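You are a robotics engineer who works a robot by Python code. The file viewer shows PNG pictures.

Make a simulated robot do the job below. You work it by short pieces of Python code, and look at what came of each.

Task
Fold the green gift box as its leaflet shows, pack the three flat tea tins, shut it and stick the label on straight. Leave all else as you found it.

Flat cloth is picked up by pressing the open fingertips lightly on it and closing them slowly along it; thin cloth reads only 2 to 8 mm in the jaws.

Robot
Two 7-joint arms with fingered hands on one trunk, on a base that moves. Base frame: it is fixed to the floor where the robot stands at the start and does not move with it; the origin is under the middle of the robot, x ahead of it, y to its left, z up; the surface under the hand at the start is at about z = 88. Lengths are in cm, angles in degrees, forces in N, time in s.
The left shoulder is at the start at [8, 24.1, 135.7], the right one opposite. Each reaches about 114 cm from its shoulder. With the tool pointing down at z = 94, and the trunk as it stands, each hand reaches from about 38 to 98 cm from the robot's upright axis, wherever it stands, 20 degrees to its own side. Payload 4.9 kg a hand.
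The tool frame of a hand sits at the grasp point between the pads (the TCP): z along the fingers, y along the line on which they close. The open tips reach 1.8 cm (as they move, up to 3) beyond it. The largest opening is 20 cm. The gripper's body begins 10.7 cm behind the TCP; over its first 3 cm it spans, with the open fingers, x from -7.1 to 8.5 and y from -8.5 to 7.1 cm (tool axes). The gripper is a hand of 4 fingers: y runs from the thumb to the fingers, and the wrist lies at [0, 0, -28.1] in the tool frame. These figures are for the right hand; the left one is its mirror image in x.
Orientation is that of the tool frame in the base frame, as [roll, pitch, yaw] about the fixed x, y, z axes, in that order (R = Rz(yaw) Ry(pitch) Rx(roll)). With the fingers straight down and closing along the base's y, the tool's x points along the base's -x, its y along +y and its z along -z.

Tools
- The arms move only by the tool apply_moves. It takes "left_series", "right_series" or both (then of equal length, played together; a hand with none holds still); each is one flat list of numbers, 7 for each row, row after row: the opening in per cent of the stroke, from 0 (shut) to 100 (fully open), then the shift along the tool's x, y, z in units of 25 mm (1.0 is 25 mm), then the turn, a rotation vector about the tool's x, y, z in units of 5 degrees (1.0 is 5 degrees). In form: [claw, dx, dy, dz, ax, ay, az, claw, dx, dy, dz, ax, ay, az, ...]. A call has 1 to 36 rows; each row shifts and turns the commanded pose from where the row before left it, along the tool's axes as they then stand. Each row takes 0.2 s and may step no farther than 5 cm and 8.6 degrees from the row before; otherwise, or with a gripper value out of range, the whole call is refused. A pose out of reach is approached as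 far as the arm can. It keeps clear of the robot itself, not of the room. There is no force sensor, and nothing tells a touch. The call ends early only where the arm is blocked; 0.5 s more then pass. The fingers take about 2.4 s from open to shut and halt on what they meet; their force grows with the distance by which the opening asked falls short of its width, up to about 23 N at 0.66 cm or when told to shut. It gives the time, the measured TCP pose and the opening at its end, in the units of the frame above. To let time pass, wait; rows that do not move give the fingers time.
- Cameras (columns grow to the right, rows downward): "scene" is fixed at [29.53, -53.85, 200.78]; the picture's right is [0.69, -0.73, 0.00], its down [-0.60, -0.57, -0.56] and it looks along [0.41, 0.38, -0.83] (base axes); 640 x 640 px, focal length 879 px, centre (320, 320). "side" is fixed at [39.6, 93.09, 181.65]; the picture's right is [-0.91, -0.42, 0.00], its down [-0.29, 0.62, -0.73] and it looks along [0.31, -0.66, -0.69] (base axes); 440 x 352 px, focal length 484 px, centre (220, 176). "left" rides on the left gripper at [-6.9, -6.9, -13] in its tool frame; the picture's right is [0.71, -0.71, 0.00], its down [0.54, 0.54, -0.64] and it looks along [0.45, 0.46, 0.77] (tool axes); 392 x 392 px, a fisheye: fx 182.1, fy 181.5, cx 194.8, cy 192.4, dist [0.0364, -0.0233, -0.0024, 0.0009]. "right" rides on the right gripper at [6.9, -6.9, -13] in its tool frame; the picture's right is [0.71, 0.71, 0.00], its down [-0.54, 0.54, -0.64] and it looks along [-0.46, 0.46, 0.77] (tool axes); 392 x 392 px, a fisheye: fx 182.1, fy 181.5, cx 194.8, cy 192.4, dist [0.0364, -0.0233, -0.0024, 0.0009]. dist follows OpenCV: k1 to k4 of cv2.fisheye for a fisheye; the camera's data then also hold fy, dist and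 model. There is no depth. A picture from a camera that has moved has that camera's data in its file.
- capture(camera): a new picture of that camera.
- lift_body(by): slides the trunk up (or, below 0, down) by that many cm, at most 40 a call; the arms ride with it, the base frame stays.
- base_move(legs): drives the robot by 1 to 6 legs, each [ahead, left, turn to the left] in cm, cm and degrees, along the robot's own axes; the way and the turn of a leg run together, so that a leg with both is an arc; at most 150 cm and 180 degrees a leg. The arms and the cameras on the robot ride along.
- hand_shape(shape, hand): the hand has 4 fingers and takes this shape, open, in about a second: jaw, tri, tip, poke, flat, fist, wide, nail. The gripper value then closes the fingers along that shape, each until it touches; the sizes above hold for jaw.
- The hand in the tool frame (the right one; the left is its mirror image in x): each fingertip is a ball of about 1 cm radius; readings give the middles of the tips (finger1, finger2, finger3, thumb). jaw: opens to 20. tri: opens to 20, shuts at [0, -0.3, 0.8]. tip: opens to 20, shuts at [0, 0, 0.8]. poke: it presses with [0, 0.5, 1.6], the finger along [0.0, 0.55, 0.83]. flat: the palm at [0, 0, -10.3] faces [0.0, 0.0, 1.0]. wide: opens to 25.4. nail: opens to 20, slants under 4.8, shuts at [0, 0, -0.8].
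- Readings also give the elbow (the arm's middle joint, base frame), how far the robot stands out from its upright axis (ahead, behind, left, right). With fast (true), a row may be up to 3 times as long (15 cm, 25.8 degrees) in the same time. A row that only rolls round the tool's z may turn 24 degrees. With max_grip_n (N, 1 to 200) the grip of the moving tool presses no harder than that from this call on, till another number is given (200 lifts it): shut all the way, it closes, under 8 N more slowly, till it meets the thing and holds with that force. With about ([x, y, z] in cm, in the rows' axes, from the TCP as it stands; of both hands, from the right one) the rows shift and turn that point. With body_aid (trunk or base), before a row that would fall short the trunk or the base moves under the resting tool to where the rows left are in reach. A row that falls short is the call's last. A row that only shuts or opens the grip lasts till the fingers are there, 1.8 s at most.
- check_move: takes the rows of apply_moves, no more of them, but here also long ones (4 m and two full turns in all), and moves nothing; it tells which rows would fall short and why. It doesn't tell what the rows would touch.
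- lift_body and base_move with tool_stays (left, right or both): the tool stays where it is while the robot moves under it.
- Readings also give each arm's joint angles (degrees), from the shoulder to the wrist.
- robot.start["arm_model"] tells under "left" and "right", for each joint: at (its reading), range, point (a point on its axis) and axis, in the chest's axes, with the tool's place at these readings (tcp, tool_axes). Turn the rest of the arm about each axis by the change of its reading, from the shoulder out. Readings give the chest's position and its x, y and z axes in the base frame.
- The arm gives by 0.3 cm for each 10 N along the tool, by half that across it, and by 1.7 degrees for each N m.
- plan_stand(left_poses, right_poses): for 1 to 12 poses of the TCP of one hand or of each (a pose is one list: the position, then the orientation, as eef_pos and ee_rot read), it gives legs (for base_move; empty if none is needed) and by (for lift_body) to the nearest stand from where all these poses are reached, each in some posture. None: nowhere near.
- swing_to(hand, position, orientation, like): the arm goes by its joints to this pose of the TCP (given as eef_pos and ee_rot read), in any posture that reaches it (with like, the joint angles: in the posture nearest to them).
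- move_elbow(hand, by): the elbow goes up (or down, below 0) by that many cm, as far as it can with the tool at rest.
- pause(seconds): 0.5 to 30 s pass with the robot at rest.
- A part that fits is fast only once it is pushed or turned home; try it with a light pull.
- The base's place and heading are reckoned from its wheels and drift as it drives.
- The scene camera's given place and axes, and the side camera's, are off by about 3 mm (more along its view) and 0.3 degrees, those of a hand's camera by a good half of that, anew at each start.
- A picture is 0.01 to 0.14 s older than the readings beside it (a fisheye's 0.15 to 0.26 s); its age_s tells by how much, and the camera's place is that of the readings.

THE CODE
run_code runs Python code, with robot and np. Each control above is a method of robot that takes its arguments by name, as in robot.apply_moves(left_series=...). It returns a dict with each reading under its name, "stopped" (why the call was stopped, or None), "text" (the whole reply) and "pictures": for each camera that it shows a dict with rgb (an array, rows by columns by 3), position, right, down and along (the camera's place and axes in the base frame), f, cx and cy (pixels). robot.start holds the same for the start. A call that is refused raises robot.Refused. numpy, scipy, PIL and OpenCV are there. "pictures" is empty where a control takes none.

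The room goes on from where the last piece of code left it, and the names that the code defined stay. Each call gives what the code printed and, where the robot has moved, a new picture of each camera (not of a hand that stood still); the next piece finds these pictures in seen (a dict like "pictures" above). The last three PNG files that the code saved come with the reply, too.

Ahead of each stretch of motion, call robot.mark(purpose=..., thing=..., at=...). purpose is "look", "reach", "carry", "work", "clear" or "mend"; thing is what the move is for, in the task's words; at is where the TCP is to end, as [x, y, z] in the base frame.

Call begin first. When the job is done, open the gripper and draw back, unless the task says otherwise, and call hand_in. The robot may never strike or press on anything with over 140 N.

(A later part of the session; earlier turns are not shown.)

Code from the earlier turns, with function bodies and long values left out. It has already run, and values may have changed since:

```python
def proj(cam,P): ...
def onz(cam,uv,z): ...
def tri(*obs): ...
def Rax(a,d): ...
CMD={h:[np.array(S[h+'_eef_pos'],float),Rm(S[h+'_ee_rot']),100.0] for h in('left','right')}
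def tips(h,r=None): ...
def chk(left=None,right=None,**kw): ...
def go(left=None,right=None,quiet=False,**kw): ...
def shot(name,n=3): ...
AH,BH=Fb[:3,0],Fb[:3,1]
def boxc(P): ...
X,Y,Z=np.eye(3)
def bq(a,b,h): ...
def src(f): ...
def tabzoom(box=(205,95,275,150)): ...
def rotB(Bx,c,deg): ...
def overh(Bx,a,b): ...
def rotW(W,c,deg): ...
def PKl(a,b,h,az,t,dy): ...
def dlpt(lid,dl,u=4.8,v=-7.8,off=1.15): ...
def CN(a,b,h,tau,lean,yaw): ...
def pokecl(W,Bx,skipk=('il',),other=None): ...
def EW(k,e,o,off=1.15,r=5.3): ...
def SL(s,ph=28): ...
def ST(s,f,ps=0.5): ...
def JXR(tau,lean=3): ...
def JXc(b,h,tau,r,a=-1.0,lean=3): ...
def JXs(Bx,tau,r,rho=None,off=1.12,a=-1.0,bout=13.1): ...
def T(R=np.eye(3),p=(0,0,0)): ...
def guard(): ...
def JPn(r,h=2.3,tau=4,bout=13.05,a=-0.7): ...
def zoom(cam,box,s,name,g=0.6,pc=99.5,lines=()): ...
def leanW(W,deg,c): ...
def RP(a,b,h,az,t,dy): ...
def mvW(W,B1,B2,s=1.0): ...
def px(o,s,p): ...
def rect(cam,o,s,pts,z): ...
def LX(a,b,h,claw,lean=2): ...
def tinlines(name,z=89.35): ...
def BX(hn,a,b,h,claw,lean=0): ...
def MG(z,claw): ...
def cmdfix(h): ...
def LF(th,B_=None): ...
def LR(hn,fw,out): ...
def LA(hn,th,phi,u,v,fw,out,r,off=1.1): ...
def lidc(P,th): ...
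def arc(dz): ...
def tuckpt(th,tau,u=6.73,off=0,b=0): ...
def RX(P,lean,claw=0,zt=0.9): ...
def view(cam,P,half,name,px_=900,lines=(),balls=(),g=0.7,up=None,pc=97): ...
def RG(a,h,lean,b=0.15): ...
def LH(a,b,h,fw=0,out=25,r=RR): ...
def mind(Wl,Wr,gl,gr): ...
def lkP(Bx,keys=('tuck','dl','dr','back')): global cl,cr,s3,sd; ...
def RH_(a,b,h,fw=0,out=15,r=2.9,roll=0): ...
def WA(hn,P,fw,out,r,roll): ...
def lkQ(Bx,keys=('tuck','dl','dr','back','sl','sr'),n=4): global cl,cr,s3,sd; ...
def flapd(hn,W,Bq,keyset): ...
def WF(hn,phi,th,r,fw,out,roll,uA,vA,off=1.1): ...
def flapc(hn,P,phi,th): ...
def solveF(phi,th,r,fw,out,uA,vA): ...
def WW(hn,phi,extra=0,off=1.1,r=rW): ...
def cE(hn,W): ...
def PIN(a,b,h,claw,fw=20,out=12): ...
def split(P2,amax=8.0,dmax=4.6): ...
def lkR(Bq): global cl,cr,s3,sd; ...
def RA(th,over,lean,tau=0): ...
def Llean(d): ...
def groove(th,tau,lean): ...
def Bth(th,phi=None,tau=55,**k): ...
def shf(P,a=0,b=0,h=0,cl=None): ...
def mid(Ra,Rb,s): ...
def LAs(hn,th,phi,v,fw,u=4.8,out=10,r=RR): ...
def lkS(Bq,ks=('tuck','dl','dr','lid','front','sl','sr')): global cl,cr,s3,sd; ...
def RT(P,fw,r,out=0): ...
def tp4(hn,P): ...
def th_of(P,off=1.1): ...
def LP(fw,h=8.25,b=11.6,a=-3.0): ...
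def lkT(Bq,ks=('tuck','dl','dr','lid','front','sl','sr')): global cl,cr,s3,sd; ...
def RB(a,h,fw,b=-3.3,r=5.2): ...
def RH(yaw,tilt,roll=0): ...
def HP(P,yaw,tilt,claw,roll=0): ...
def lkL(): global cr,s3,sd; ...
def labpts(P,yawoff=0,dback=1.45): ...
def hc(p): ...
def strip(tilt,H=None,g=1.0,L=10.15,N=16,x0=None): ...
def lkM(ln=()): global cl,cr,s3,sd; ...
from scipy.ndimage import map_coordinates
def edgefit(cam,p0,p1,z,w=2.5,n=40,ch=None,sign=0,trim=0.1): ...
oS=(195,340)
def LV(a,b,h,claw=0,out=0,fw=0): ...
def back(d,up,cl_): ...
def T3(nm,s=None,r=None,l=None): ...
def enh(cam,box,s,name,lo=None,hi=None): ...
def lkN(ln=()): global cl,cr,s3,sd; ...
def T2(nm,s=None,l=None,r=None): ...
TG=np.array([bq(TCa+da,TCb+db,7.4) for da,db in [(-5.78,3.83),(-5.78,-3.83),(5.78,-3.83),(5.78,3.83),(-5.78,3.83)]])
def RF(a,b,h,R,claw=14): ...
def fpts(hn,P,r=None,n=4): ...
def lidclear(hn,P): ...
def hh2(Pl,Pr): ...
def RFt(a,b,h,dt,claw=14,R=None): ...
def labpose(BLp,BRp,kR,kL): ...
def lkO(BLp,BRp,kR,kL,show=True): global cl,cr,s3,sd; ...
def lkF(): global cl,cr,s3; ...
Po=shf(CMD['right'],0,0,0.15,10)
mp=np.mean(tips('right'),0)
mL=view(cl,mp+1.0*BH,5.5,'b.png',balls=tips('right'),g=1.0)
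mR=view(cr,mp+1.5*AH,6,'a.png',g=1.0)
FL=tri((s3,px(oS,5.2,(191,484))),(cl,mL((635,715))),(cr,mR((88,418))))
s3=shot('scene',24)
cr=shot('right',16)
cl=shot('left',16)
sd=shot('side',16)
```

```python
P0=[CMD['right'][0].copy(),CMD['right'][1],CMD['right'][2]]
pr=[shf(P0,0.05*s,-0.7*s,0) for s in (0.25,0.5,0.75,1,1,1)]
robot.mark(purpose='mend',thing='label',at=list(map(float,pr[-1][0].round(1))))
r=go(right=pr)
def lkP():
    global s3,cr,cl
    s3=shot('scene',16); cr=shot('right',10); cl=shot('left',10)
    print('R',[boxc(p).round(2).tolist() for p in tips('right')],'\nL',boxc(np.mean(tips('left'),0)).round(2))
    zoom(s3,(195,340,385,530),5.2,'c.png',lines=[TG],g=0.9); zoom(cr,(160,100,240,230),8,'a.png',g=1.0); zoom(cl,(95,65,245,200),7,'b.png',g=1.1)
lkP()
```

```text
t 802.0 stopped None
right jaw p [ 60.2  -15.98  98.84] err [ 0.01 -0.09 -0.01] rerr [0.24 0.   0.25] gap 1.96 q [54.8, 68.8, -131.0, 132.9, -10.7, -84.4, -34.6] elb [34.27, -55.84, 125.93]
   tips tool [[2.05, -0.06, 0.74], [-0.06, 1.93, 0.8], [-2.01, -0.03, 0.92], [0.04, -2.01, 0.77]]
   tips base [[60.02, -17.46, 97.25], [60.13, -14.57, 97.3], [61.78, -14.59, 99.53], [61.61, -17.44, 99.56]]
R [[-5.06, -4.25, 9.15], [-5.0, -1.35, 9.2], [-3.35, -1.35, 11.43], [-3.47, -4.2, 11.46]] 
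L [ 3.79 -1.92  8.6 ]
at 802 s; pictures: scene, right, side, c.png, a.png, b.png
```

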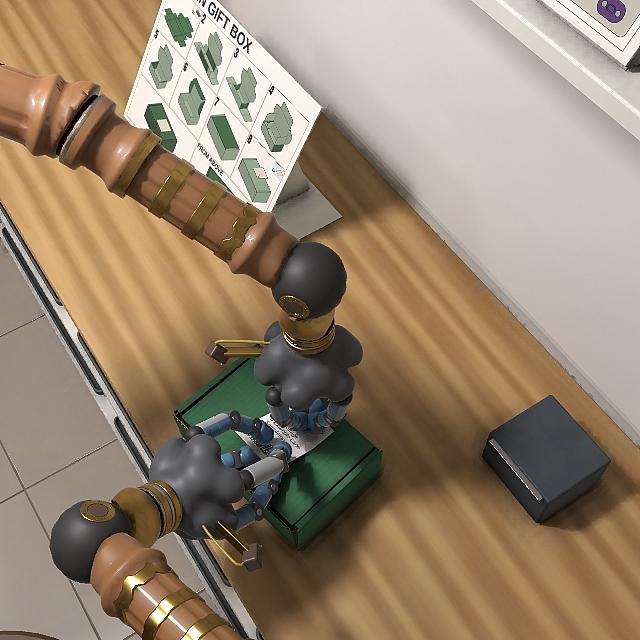

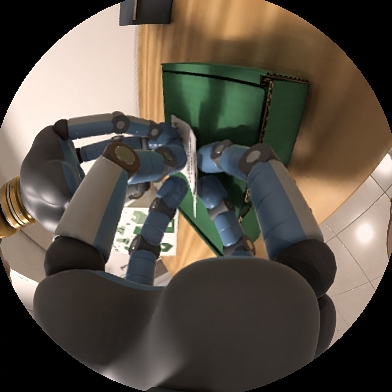

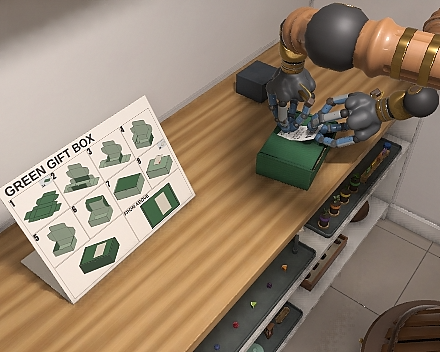

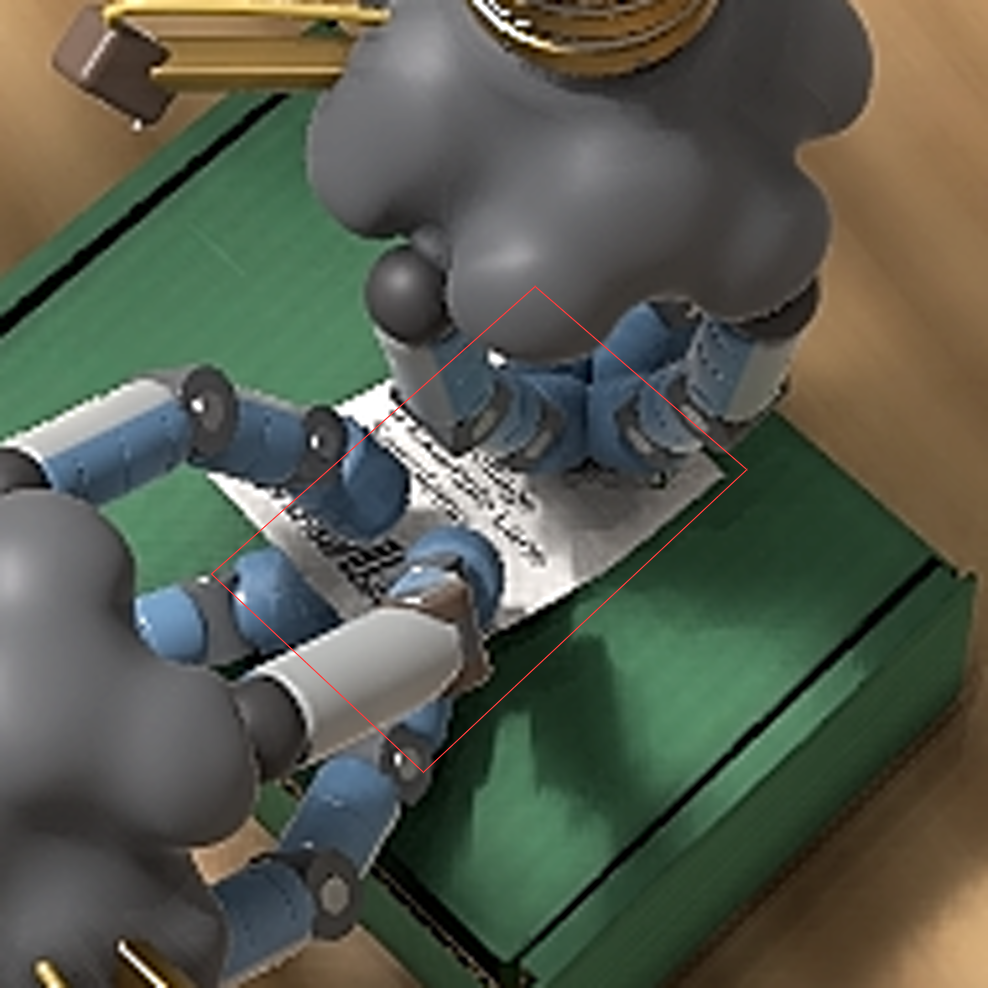

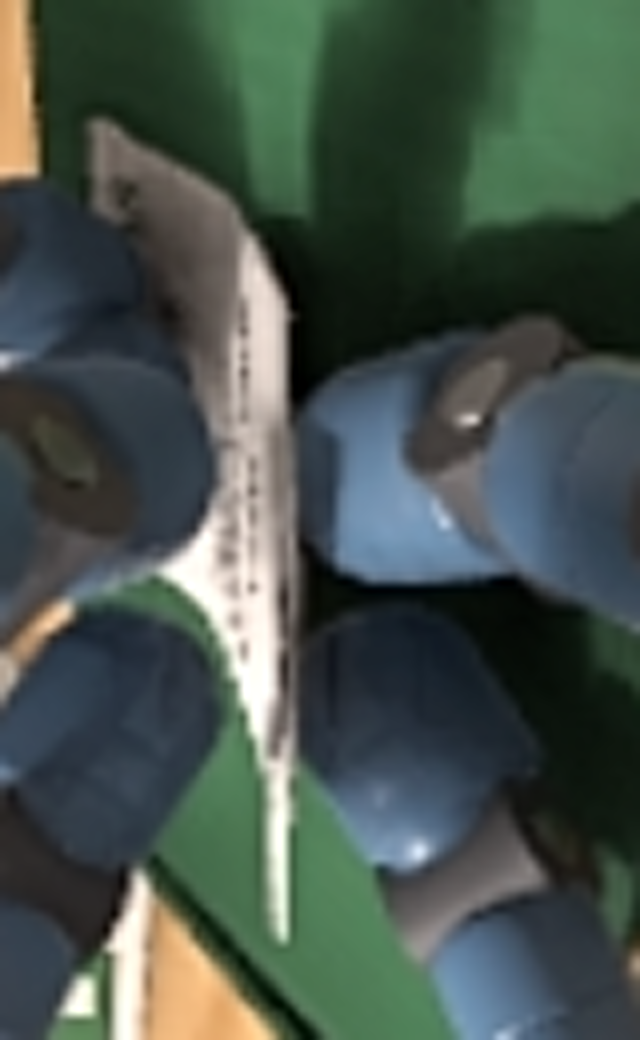

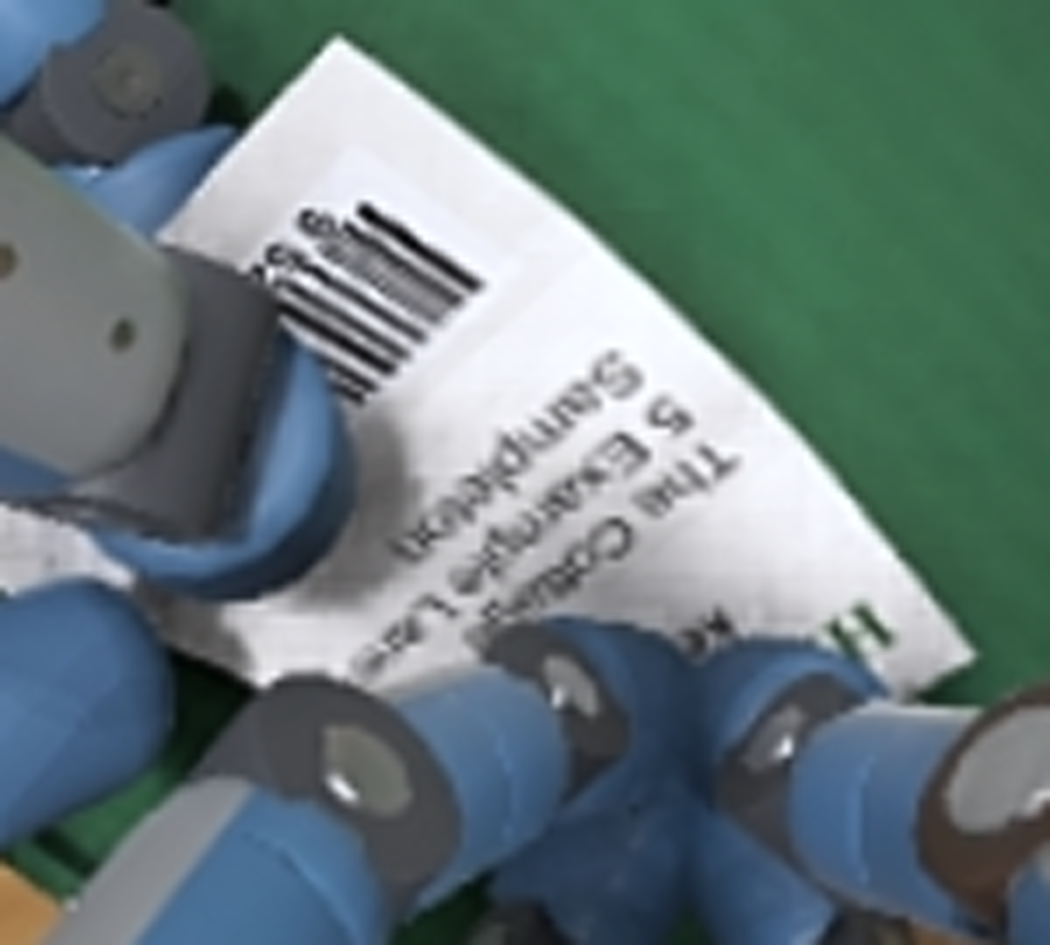

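```python
s3=shot('scene',24); cl=shot('left',16); cr=shot('right',16)
oL=(95,65)
BL=boxc(onz(cl,px(oL,7,(975,655)),95.6)); print('BL left cam',BL.round(2))
print('left edge far third (left cam)',edgefit(cl,px(oL,7,(790,415)),px(oL,7,(975,655)),95.6,w=2,n=20))
print('right edge far third (scene)',edgefit(s3,px(oS,5.2,(600,575)),px(oS,5.2,(724,478)),95.55,trim=0.15,n=20))
print('BR',boxc(onz(s3,px(oS,5.2,(724,478)),95.6)).round(2), 'BR tri',boxc(tri((s3,px(oS,5.2,(724,478))),(cr,px((160,100),8,(92,118))))[0]).round(2))
FL=tri((cl,px(oL,7,(338,35))),(cr,px((160,100),8,(282,942))),(s3,px(oS,5.2,(205,472)))); print('FL',boxc(FL[0]).round(2),FL[1])
zoom(cl,(60,0,340,240),3.6,'b.png',g=1.0)
im=rect(cl,bq(0,0,7.5),14,95.6) if False else None
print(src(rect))
```

```text
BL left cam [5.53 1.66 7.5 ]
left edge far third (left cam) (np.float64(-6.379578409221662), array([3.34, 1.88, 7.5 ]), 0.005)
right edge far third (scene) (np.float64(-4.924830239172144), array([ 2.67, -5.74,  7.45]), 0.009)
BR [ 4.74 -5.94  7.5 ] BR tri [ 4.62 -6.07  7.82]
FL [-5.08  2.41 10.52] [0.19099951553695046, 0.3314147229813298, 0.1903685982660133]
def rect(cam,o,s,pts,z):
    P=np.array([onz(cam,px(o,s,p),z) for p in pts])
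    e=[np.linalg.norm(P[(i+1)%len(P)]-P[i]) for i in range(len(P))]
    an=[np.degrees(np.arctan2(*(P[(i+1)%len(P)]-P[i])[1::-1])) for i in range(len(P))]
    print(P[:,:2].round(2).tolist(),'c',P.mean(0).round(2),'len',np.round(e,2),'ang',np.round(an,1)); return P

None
at 802 s; pictures: b.png
```

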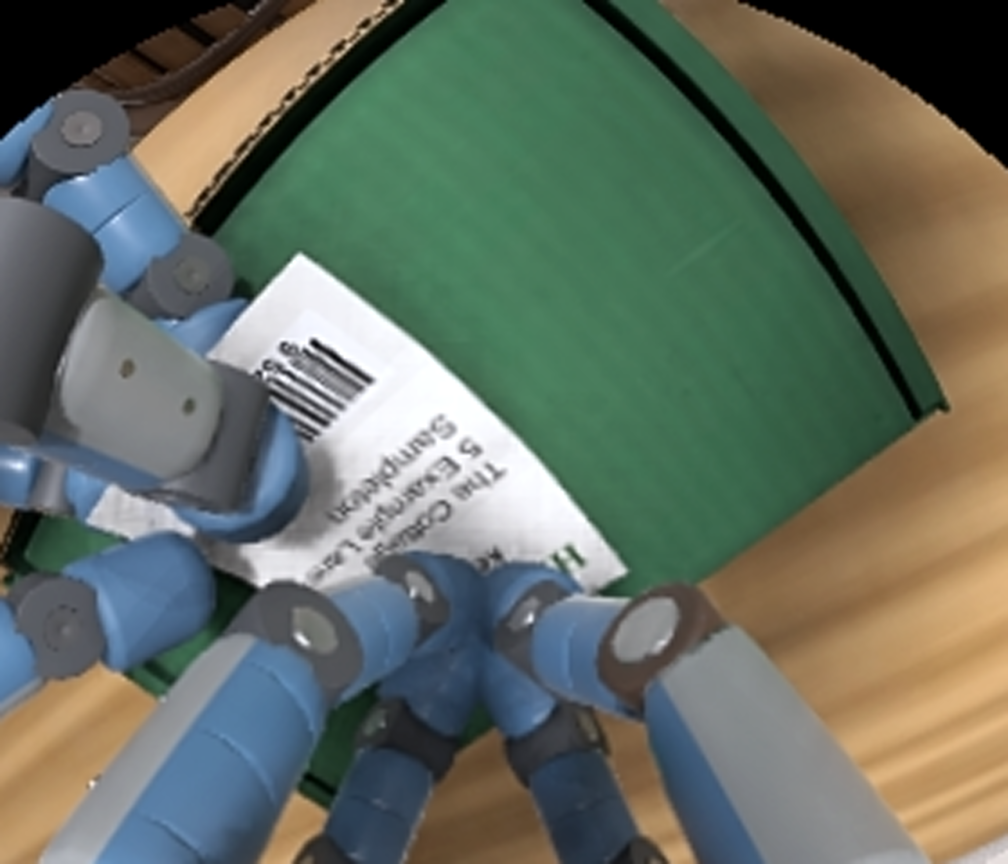

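```python
Pc=shf(CMD['right'],0.0,0.0,-0.15,0)
robot.mark(purpose='mend',thing='label',at=list(map(float,Pc[0].round(1))))
r=go(right=[Pc]*4,max_grip_n=5)
lkP()
```

```text
t 803.3 stopped None
right jaw p [ 60.32 -15.99  98.64] err [ 0.13 -0.1  -0.06] rerr [0.24 0.   0.25] gap 0.33 q [54.7, 68.7, -131.0, 132.6, -10.8, -84.3, -34.5] elb [34.06, -55.24, 125.85]
   tips tool [[1.18, -0.01, 0.81], [0.02, 1.18, 0.78], [-1.13, 0.05, 0.9], [0.01, -1.13, 0.86]]
   tips base [[60.52, -16.83, 97.5], [60.5, -15.17, 97.5], [61.5, -15.16, 98.77], [61.47, -16.8, 98.81]]
R [[-4.56, -3.61, 9.4], [-4.62, -1.95, 9.4], [-3.62, -1.93, 10.67], [-3.62, -3.57, 10.71]] 
L [ 3.8  -1.92  8.6 ]
at 803 s; pictures: scene, right, side, c.png, a.png, b.png
```

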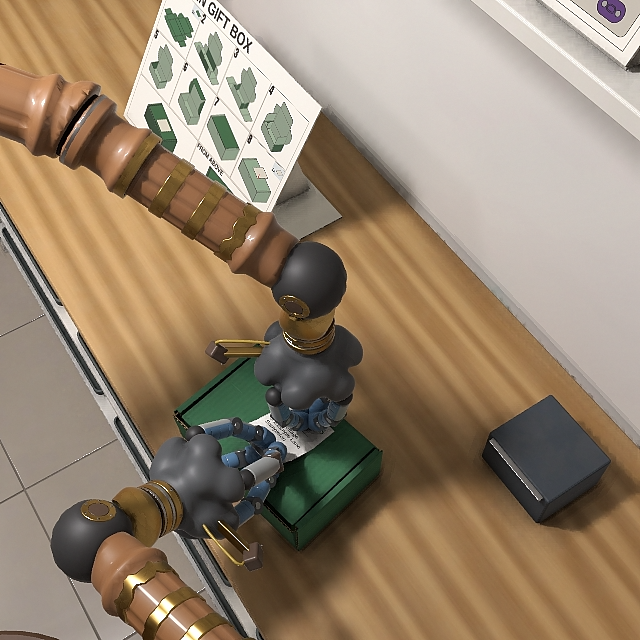

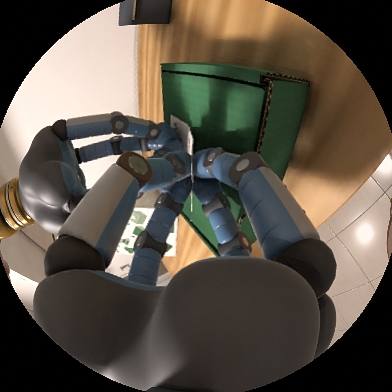

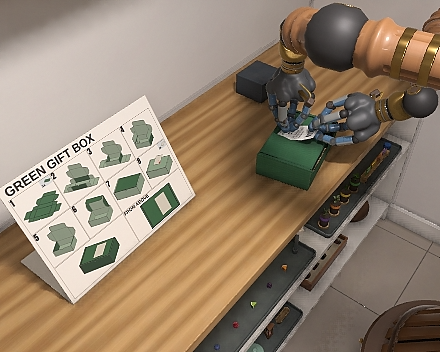

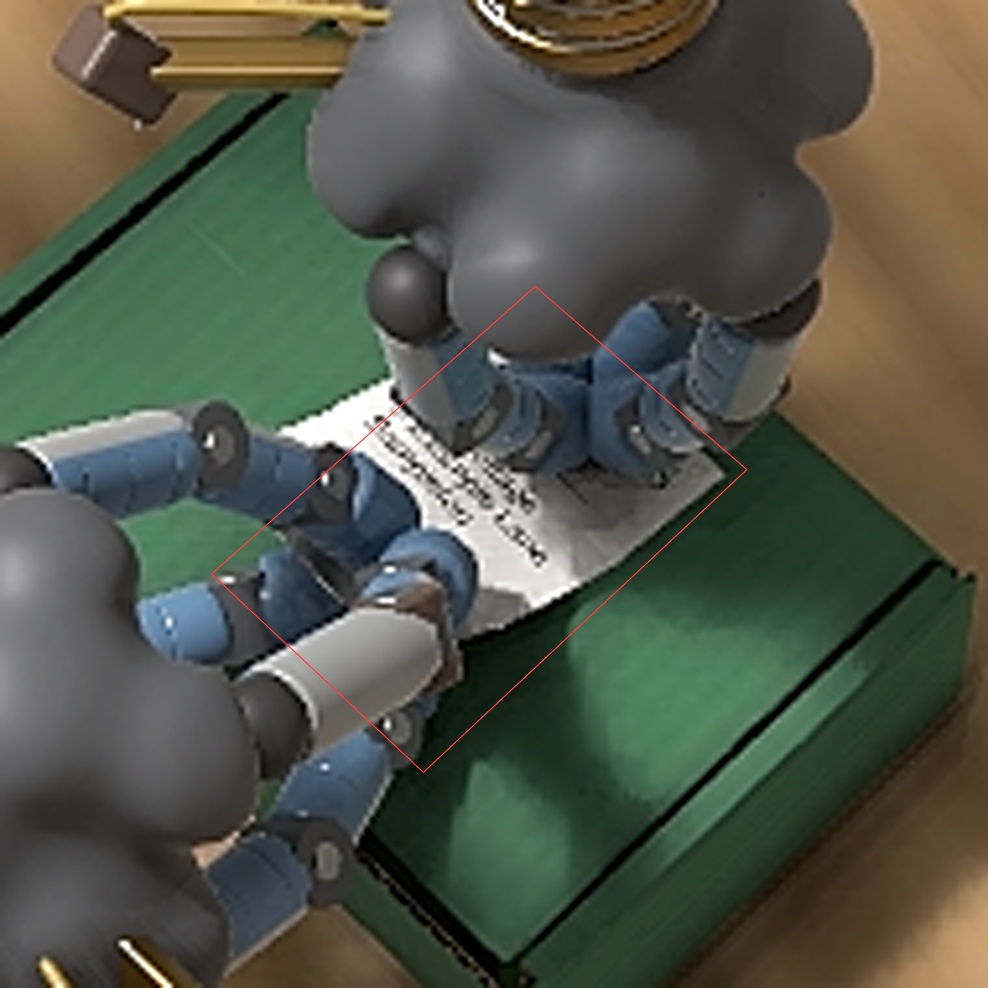

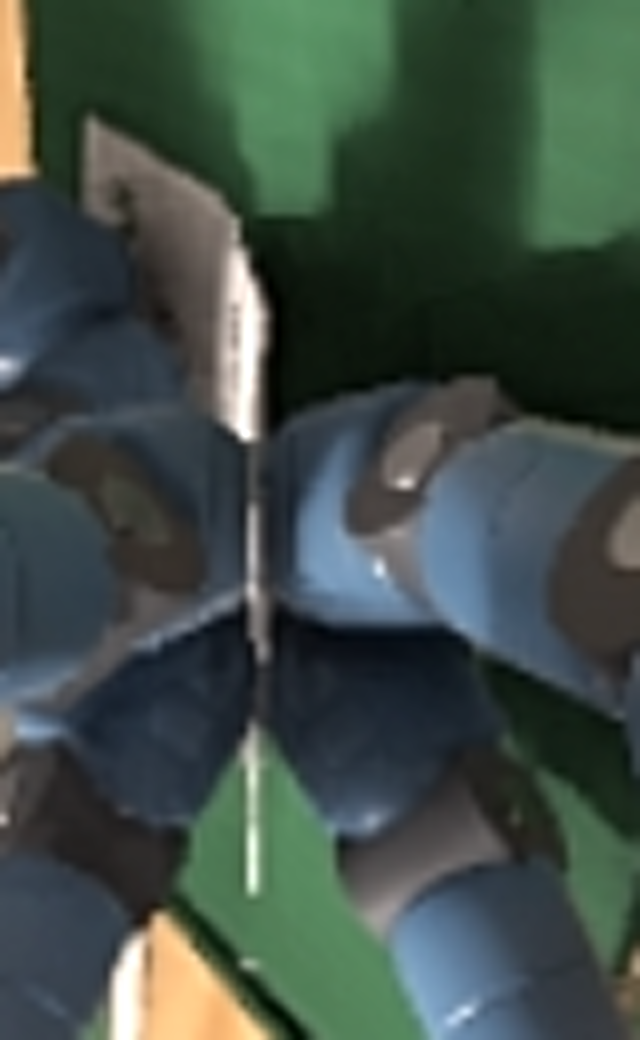

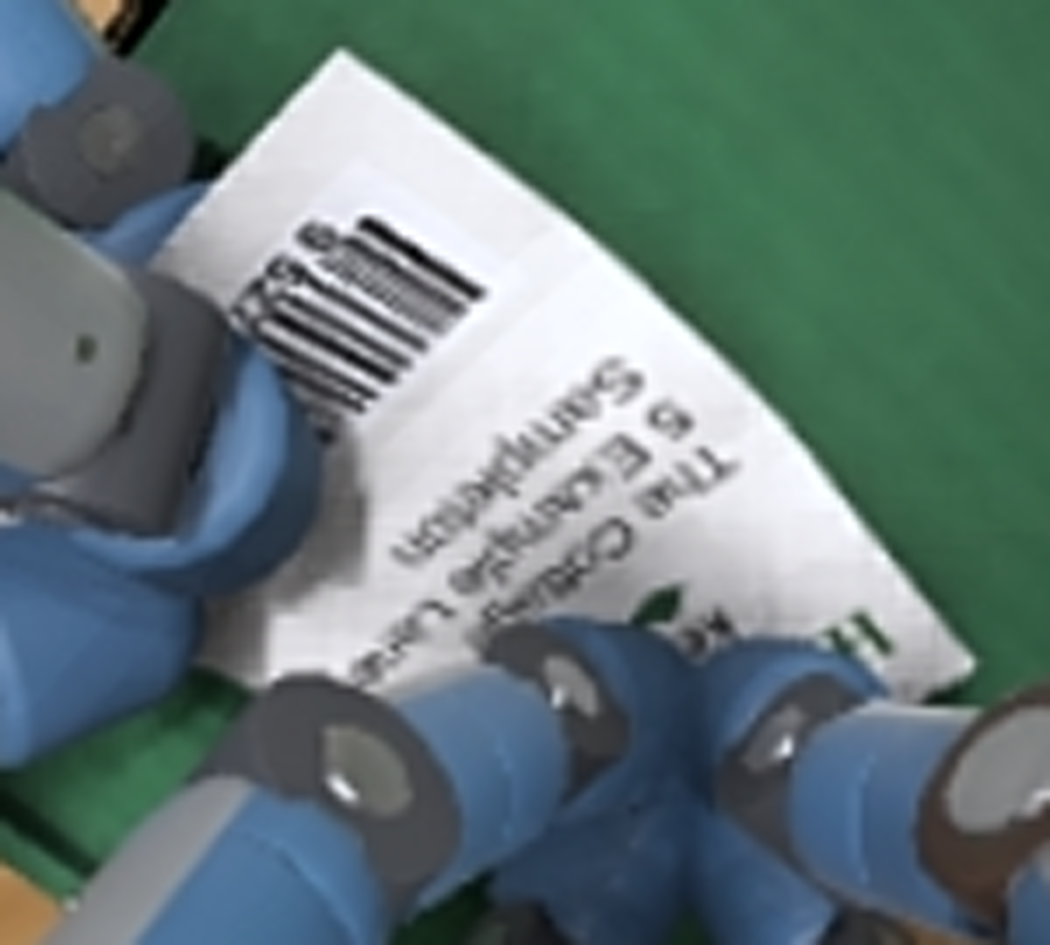

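```python
def turn(P,c,deg,dh=0):
    Rz=Rax(Z,deg); return [c+Rz@(P[0]-c)+dh*Z,Rz@P[1],P[2]]
cP=bq(3.8,-2.1,8)
PL0=[CMD['left'][0].copy(),CMD['left'][1].copy(),0]; PR0=[CMD['right'][0].copy(),CMD['right'][1].copy(),0]
ss=[0,0.15,0.35,0.55,0.75,0.9,1,1,1]
pl=[turn(PL0,cP,4.5*s,0.2) for s in ss]; pr=[turn(PR0,cP,4.5*s) for s in ss]
print(boxc(pr[-1][0])-boxc(PR0[0]),hh2(pl[-1],pr[-1]))
t=chk(left=pl,right=pr)['text']; print(t[:40])
if 'every row' in t:
    robot.mark(purpose='mend',thing='label',at=list(map(float,pr[-1][0].round(1))))
    r=go(left=pl,right=pr)
    lkP()
```

```text
[ 0.07 -0.68  0.  ] 1.1
every row is in reach
left fingertips at the last pose, as now bent (base frame): [[67.9, -15.4, 96.5], [68.9, -16.4, 96.5], [70.0, -15.3, 96.4], [68.9, -14.4, 96.5]]
right fingertips at the last pose, as now bent (base frame): [[60.5, -17.4, 97.6], [60.4, -15.7, 97.6], [61.4, -15.7, 98.9], [61.4, -17.3, 98.9]]
every row is in reach
left fingertips at
t 805.2 stopped None
left jaw p [ 69.04 -15.4   97.67] err [0.1  0.06 0.35] rerr [-0.38 -0.42 -0.09] gap 0.0 q [-2.3, 91.6, -118.8, 70.7, 103.5, -63.5, -17.4] elb [52.65, 18.47, 143.44]
   tips tool [[-1.08, -0.01, 0.98], [-0.12, 0.95, 0.95], [1.02, 0.18, 0.98], [-0.02, -1.01, 0.94]]
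   tips base [[67.93, -15.46, 96.72], [68.95, -16.36, 96.73], [70.04, -15.53, 96.66], [68.93, -14.4, 96.72]]
right jaw p [ 60.3  -16.49  98.67] err [ 0.05  0.08 -0.03] rerr [ 0.03  0.03 -0.01] gap 0.34 q [56.6, 71.8, -132.7, 133.2, -11.5, -78.5, -34.9] elb [33.46, -57.12, 128.2]
   tips tool [[1.05, 0.01, 0.78], [0.02, 1.18, 0.78], [-1.21, -0.02, 0.83], [0.01, -1.13, 0.86]]
   tips base [[60.58, -17.21, 97.61], [60.41, -15.66, 97.53], [61.41, -15.57, 98.93], [61.51, -17.21, 98.84]]
R [[-4.5, -3.99, 9.51], [-4.69, -2.44, 9.43], [-3.7, -2.33, 10.83], [-3.57, -3.98, 10.74]] 
L [ 3.85 -2.07  8.61]
at 805 s; pictures: scene, right, left, side, c.png, a.png, b.png
```

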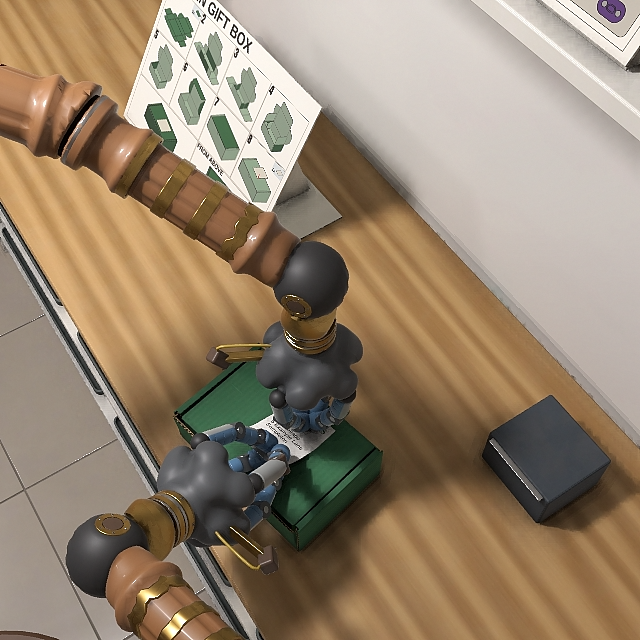

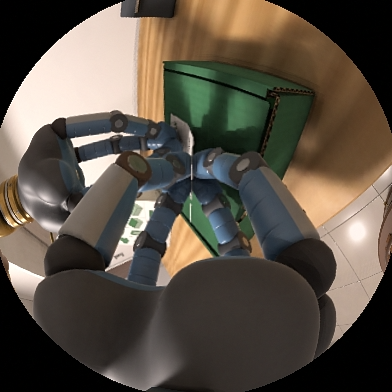

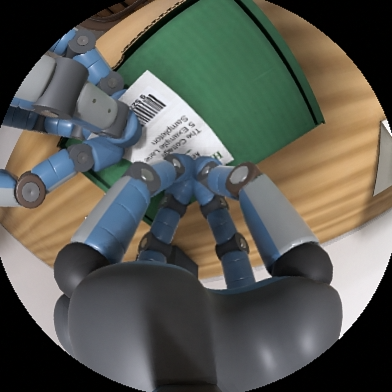

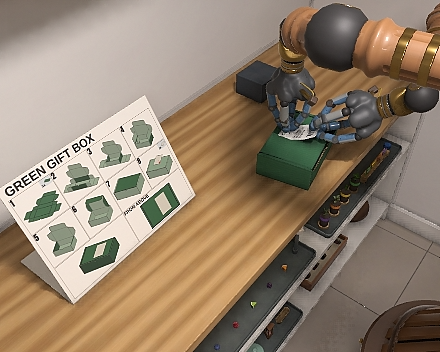

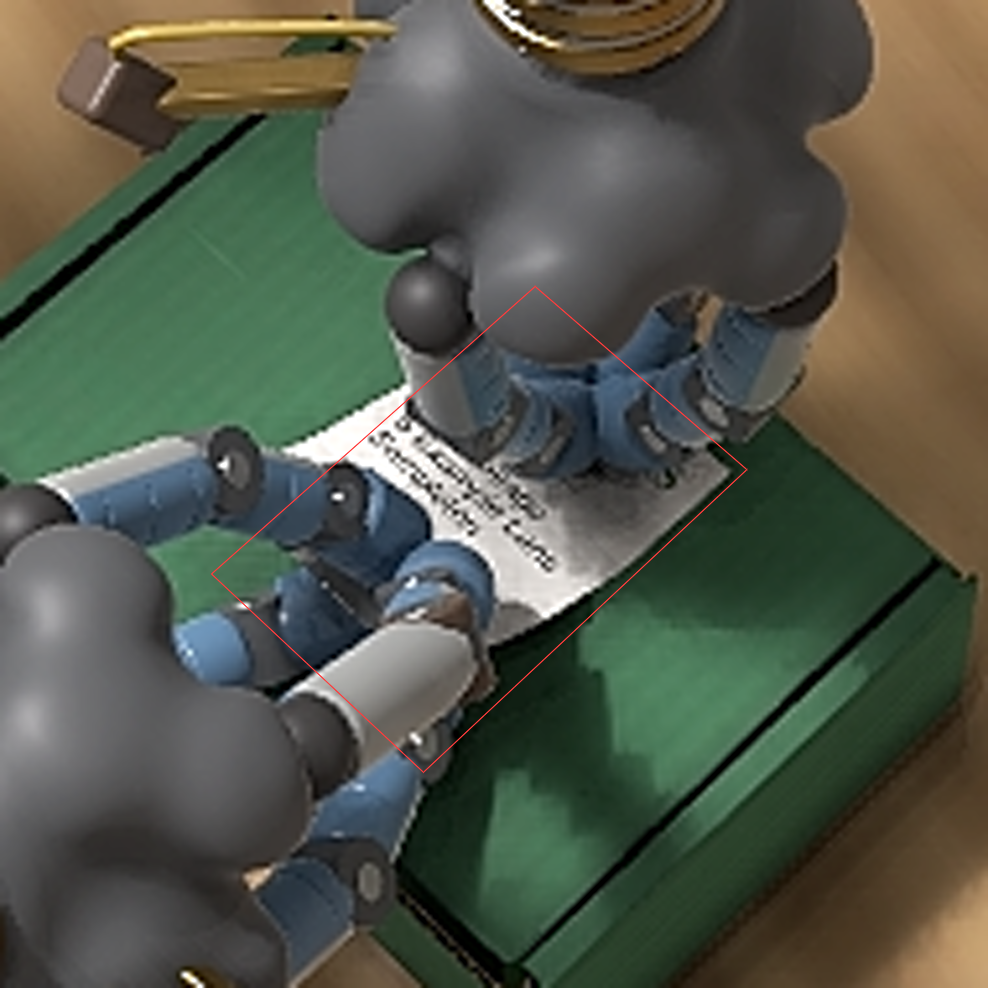

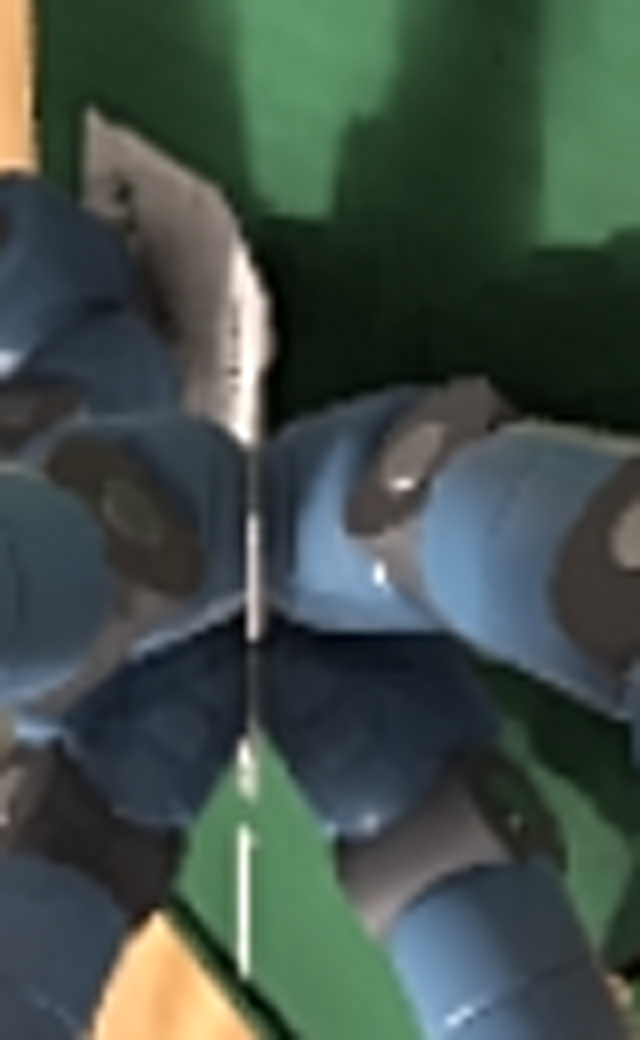

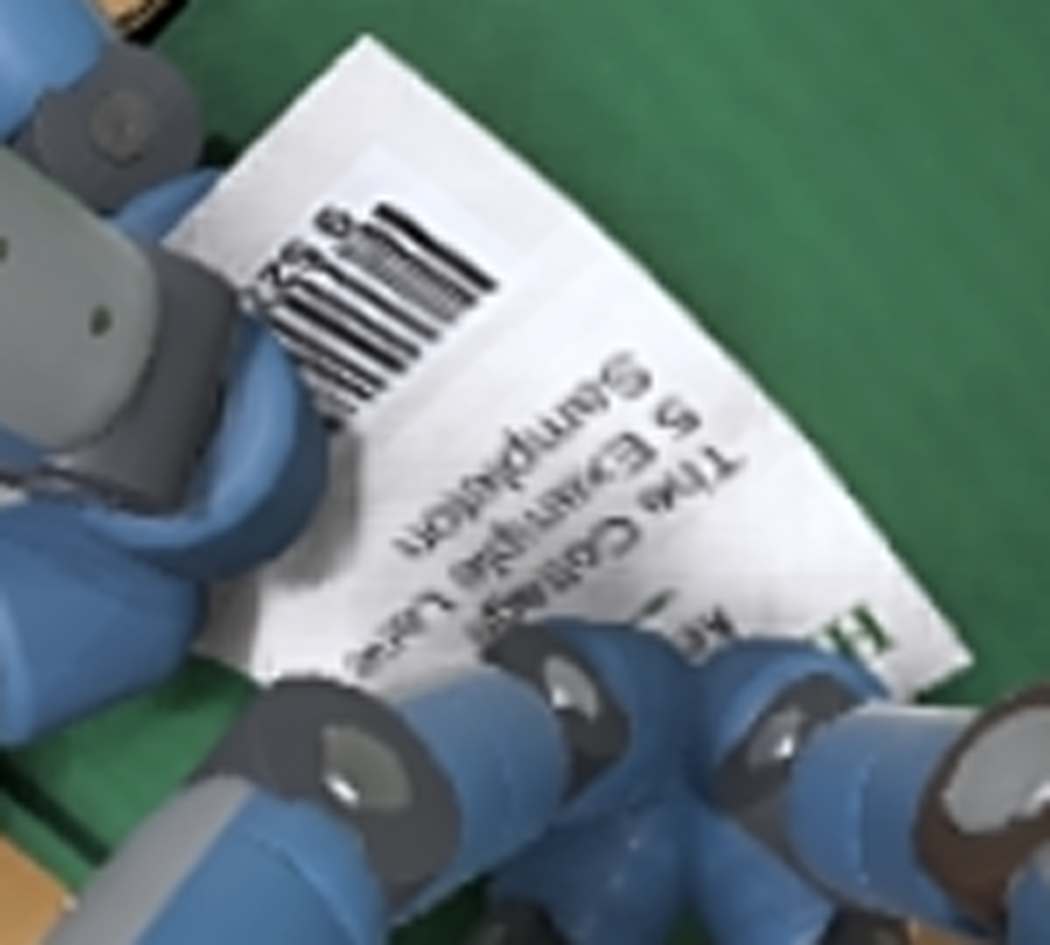

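```python
def lidm():
    print('lid back',edgefit(s3,px(oS,5.2,(930,553)),px(oS,5.2,(785,424)),95.5,ch=(1,-1,0)))
    print('lid right gap',edgefit(s3,px(oS,5.2,(540,943)),px(oS,5.2,(932,560)),95.45,w=2,sign=-1))
    print('lid left gap',edgefit(s3,px(oS,5.2,(0,335)),px(oS,5.2,(250,132)),95.45,w=2,sign=1))
s3=shot('scene',24); cl=shot('left',16); cr=shot('right',16)
lidm()
print('BL left cam',boxc(onz(cl,px(oL,7,(972,660)),95.6)).round(2))
print('left edge far third (left cam)',edgefit(cl,px(oL,7,(800,420)),px(oL,7,(972,660)),95.6,w=2,n=20))
print('right edge far third (scene)',edgefit(s3,px(oS,5.2,(612,575)),px(oS,5.2,(732,470)),95.55,trim=0.15,n=20))
print('BR',boxc(onz(s3,px(oS,5.2,(732,470)),95.6)).round(2))
FL=tri((cl,px(oL,7,(367,33))),(cr,px((160,100),8,(245,978)))); print('FL',boxc(FL[0]).round(2),FL[1])
for z in (98.3,98.6,98.9): print(boxc(onz(cl,px(oL,7,(367,33)),z)).round(2))
# top-down rectified view from the left cam
def topview(cam,name,z=95.55,A=(-10,9),B=(-13,13),s=40,lines=()):
    aa=np.arange(A[1],A[0],-1/s); bb=np.arange(B[1],B[0],-1/s)
    Pw=bq(0,0,z-88.1)+aa[:,None,None]*AH+bb[None,:,None]*BH
    uv=np.array(proj(cam,Pw.reshape(-1,3))).reshape(len(aa),len(bb),2)
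    im=np.stack([map_coordinates(cam['rgb'][...,k].astype(float),[uv[...,1],uv[...,0]],order=1) for k in range(3)],-1)
    from PIL import Image as I_, ImageDraw as D_
    im=I_.fromarray(np.clip(im,0,255).astype(np.uint8)); d=D_.Draw(im)
    for ln in lines:
        q=[boxc(p) for p in ln]; d.line([((B[1]-p[1])*s,(A[1]-p[0])*s) for p in q],fill=(255,0,0))
    im.save(name)
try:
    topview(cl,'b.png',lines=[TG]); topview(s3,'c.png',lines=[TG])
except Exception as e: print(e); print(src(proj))
```

```text
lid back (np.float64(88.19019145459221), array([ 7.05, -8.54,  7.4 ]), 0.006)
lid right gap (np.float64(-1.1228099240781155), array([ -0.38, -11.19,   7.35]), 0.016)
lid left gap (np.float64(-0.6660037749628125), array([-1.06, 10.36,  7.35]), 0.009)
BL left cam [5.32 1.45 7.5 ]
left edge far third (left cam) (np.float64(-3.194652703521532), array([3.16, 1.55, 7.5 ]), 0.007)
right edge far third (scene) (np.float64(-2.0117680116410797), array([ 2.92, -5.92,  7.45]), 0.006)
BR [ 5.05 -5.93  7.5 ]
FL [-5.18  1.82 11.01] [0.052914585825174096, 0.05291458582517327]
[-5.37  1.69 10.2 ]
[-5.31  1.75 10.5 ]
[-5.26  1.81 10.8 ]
at 805 s; pictures: b.png, c.png
```

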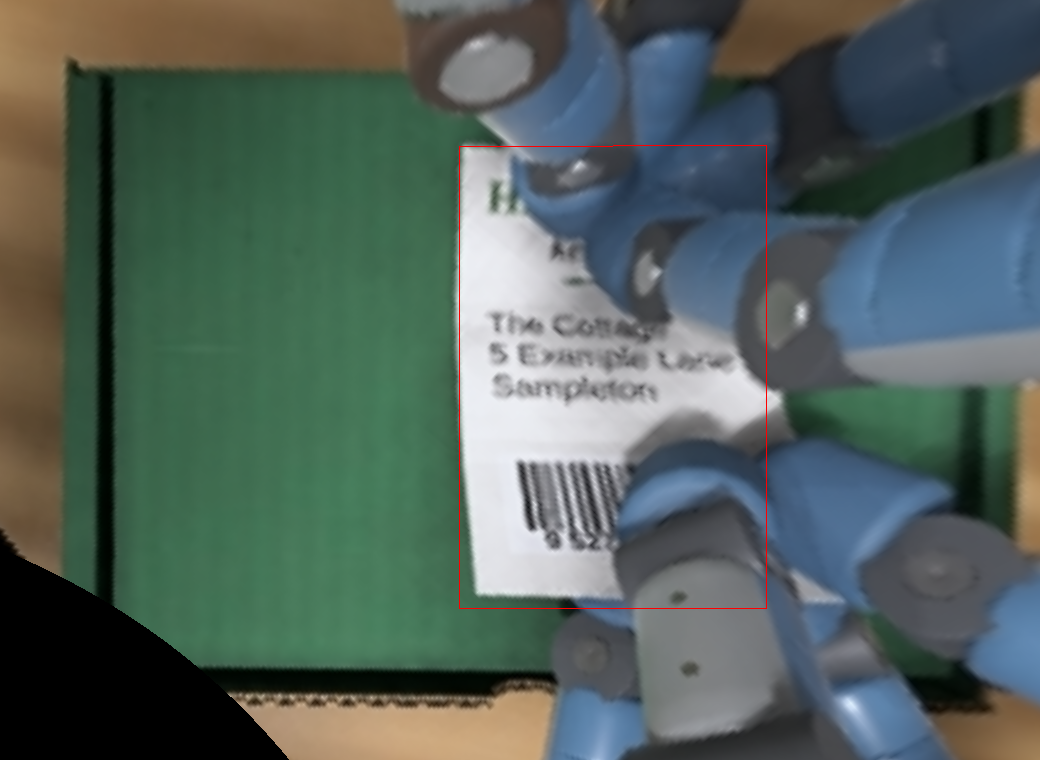

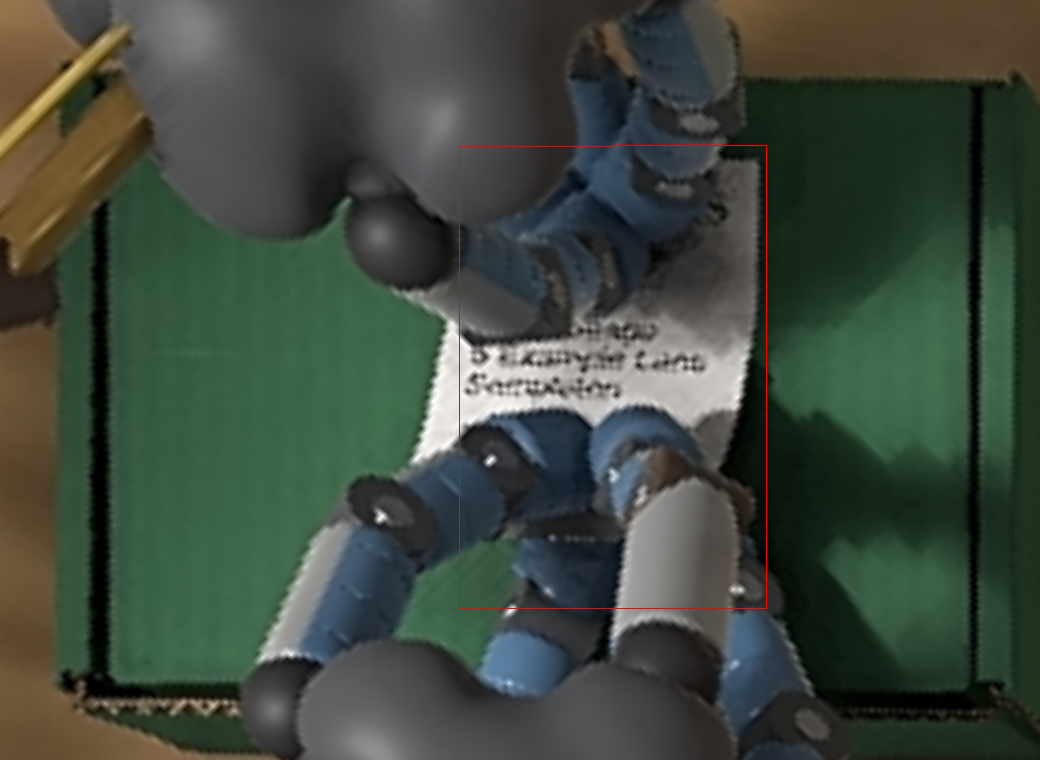

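```python
PL0=[CMD['left'][0].copy(),CMD['left'][1].copy(),0]; PR0=[CMD['right'][0].copy(),CMD['right'][1].copy(),0]
ss=[0.3,0.65,1,1,1]
pl=[turn(PL0,cP,2.0*s) for s in ss]; pr=[turn(PR0,cP,2.0*s) for s in ss]
robot.mark(purpose='mend',thing='label',at=list(map(float,pr[-1][0].round(1))))
r=go(left=pl,right=pr)
def lkQ():
    global s3,cr,cl
    s3=shot('scene',20); cr=shot('right',10); cl=shot('left',14)
    print('R',[boxc(p).round(2).tolist() for p in tips('right')],'\nL',boxc(np.mean(tips('left'),0)).round(2))
    lidm(); topview(cl,'b.png',lines=[TG]); zoom(s3,(195,340,385,530),5.2,'c.png',lines=[TG],g=0.9); zoom(cr,(160,100,240,230),8,'a.png',g=1.0)
    for nm,cam,p0,p1,w in (('label left (left cam)',cl,bq(1.7,1.5,7.5),bq(5.2,1.45,7.5),4),('lid left (left cam)',cl,bq(-6,10.2,7.4),bq(6,10.2,7.4),2),('label right (scene)',s3,bq(1.5,-5.95,7.45),bq(5.0,-5.95,7.45),3)):
        print(nm,edgefit(cam,np.ravel(proj(cam,p0)),np.ravel(proj(cam,p1)),p0[2],w=w,n=24,sign=0 if 'label' in nm else 1))
lkQ()
```

```text
t 806.3 stopped None
left jaw p [ 69.   -15.38  97.67] err [0.06 0.08 0.35] rerr [-0.44 -0.64 -0.29] gap 0.0 q [-2.2, 91.7, -118.9, 71.2, 103.2, -63.1, -15.3] elb [52.66, 18.8, 143.97]
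   tips tool [[-1.08, -0.01, 0.98], [-0.12, 0.95, 0.95], [1.02, 0.18, 0.98], [-0.02, -1.01, 0.94]]
   tips base [[67.9, -15.48, 96.72], [68.94, -16.35, 96.73], [70.01, -15.48, 96.67], [68.87, -14.39, 96.72]]
right jaw p [ 60.24 -16.74  98.77] err [-0.05  0.13  0.07] rerr [ 0.24  0.03 -0.05] gap 0.34 q [57.6, 73.3, -133.3, 133.4, -11.9, -75.3, -34.9] elb [33.31, -58.06, 129.03]
   tips tool [[1.08, 0.04, 0.73], [0.02, 1.18, 0.78], [-1.24, 0.07, 0.92], [0.01, -1.13, 0.86]]
   tips base [[60.48, -17.45, 97.7], [60.33, -15.9, 97.63], [61.36, -15.69, 98.95], [61.47, -17.42, 98.94]]
R [[-4.6, -4.23, 9.6], [-4.78, -2.69, 9.53], [-3.74, -2.46, 10.85], [-3.6, -4.19, 10.84]] 
L [ 3.82 -2.06  8.61]
lid back (np.float64(89.21022684244794), array([ 7.09, -8.54,  7.4 ]), 0.005)
lid right gap (np.float64(-0.3855276009987884), array([ -0.39, -11.38,   7.35]), 0.009)
lid left gap (np.float64(-0.5697952019034919), array([-1.09, 10.19,  7.35]), 0.014)
label left (left cam) (np.float64(-2.7604672880083405), array([3.39, 1.52, 7.5 ]), 0.005)
lid left (left cam) (np.float64(-0.9219960786197072), array([-0.3 ,  9.78,  7.4 ]), 0.17)
label right (scene) (np.float64(-1.2778864899032207), array([ 3.24, -6.06,  7.45]), 0.006)
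at 806 s; pictures: scene, side, b.png, c.png, a.png
```

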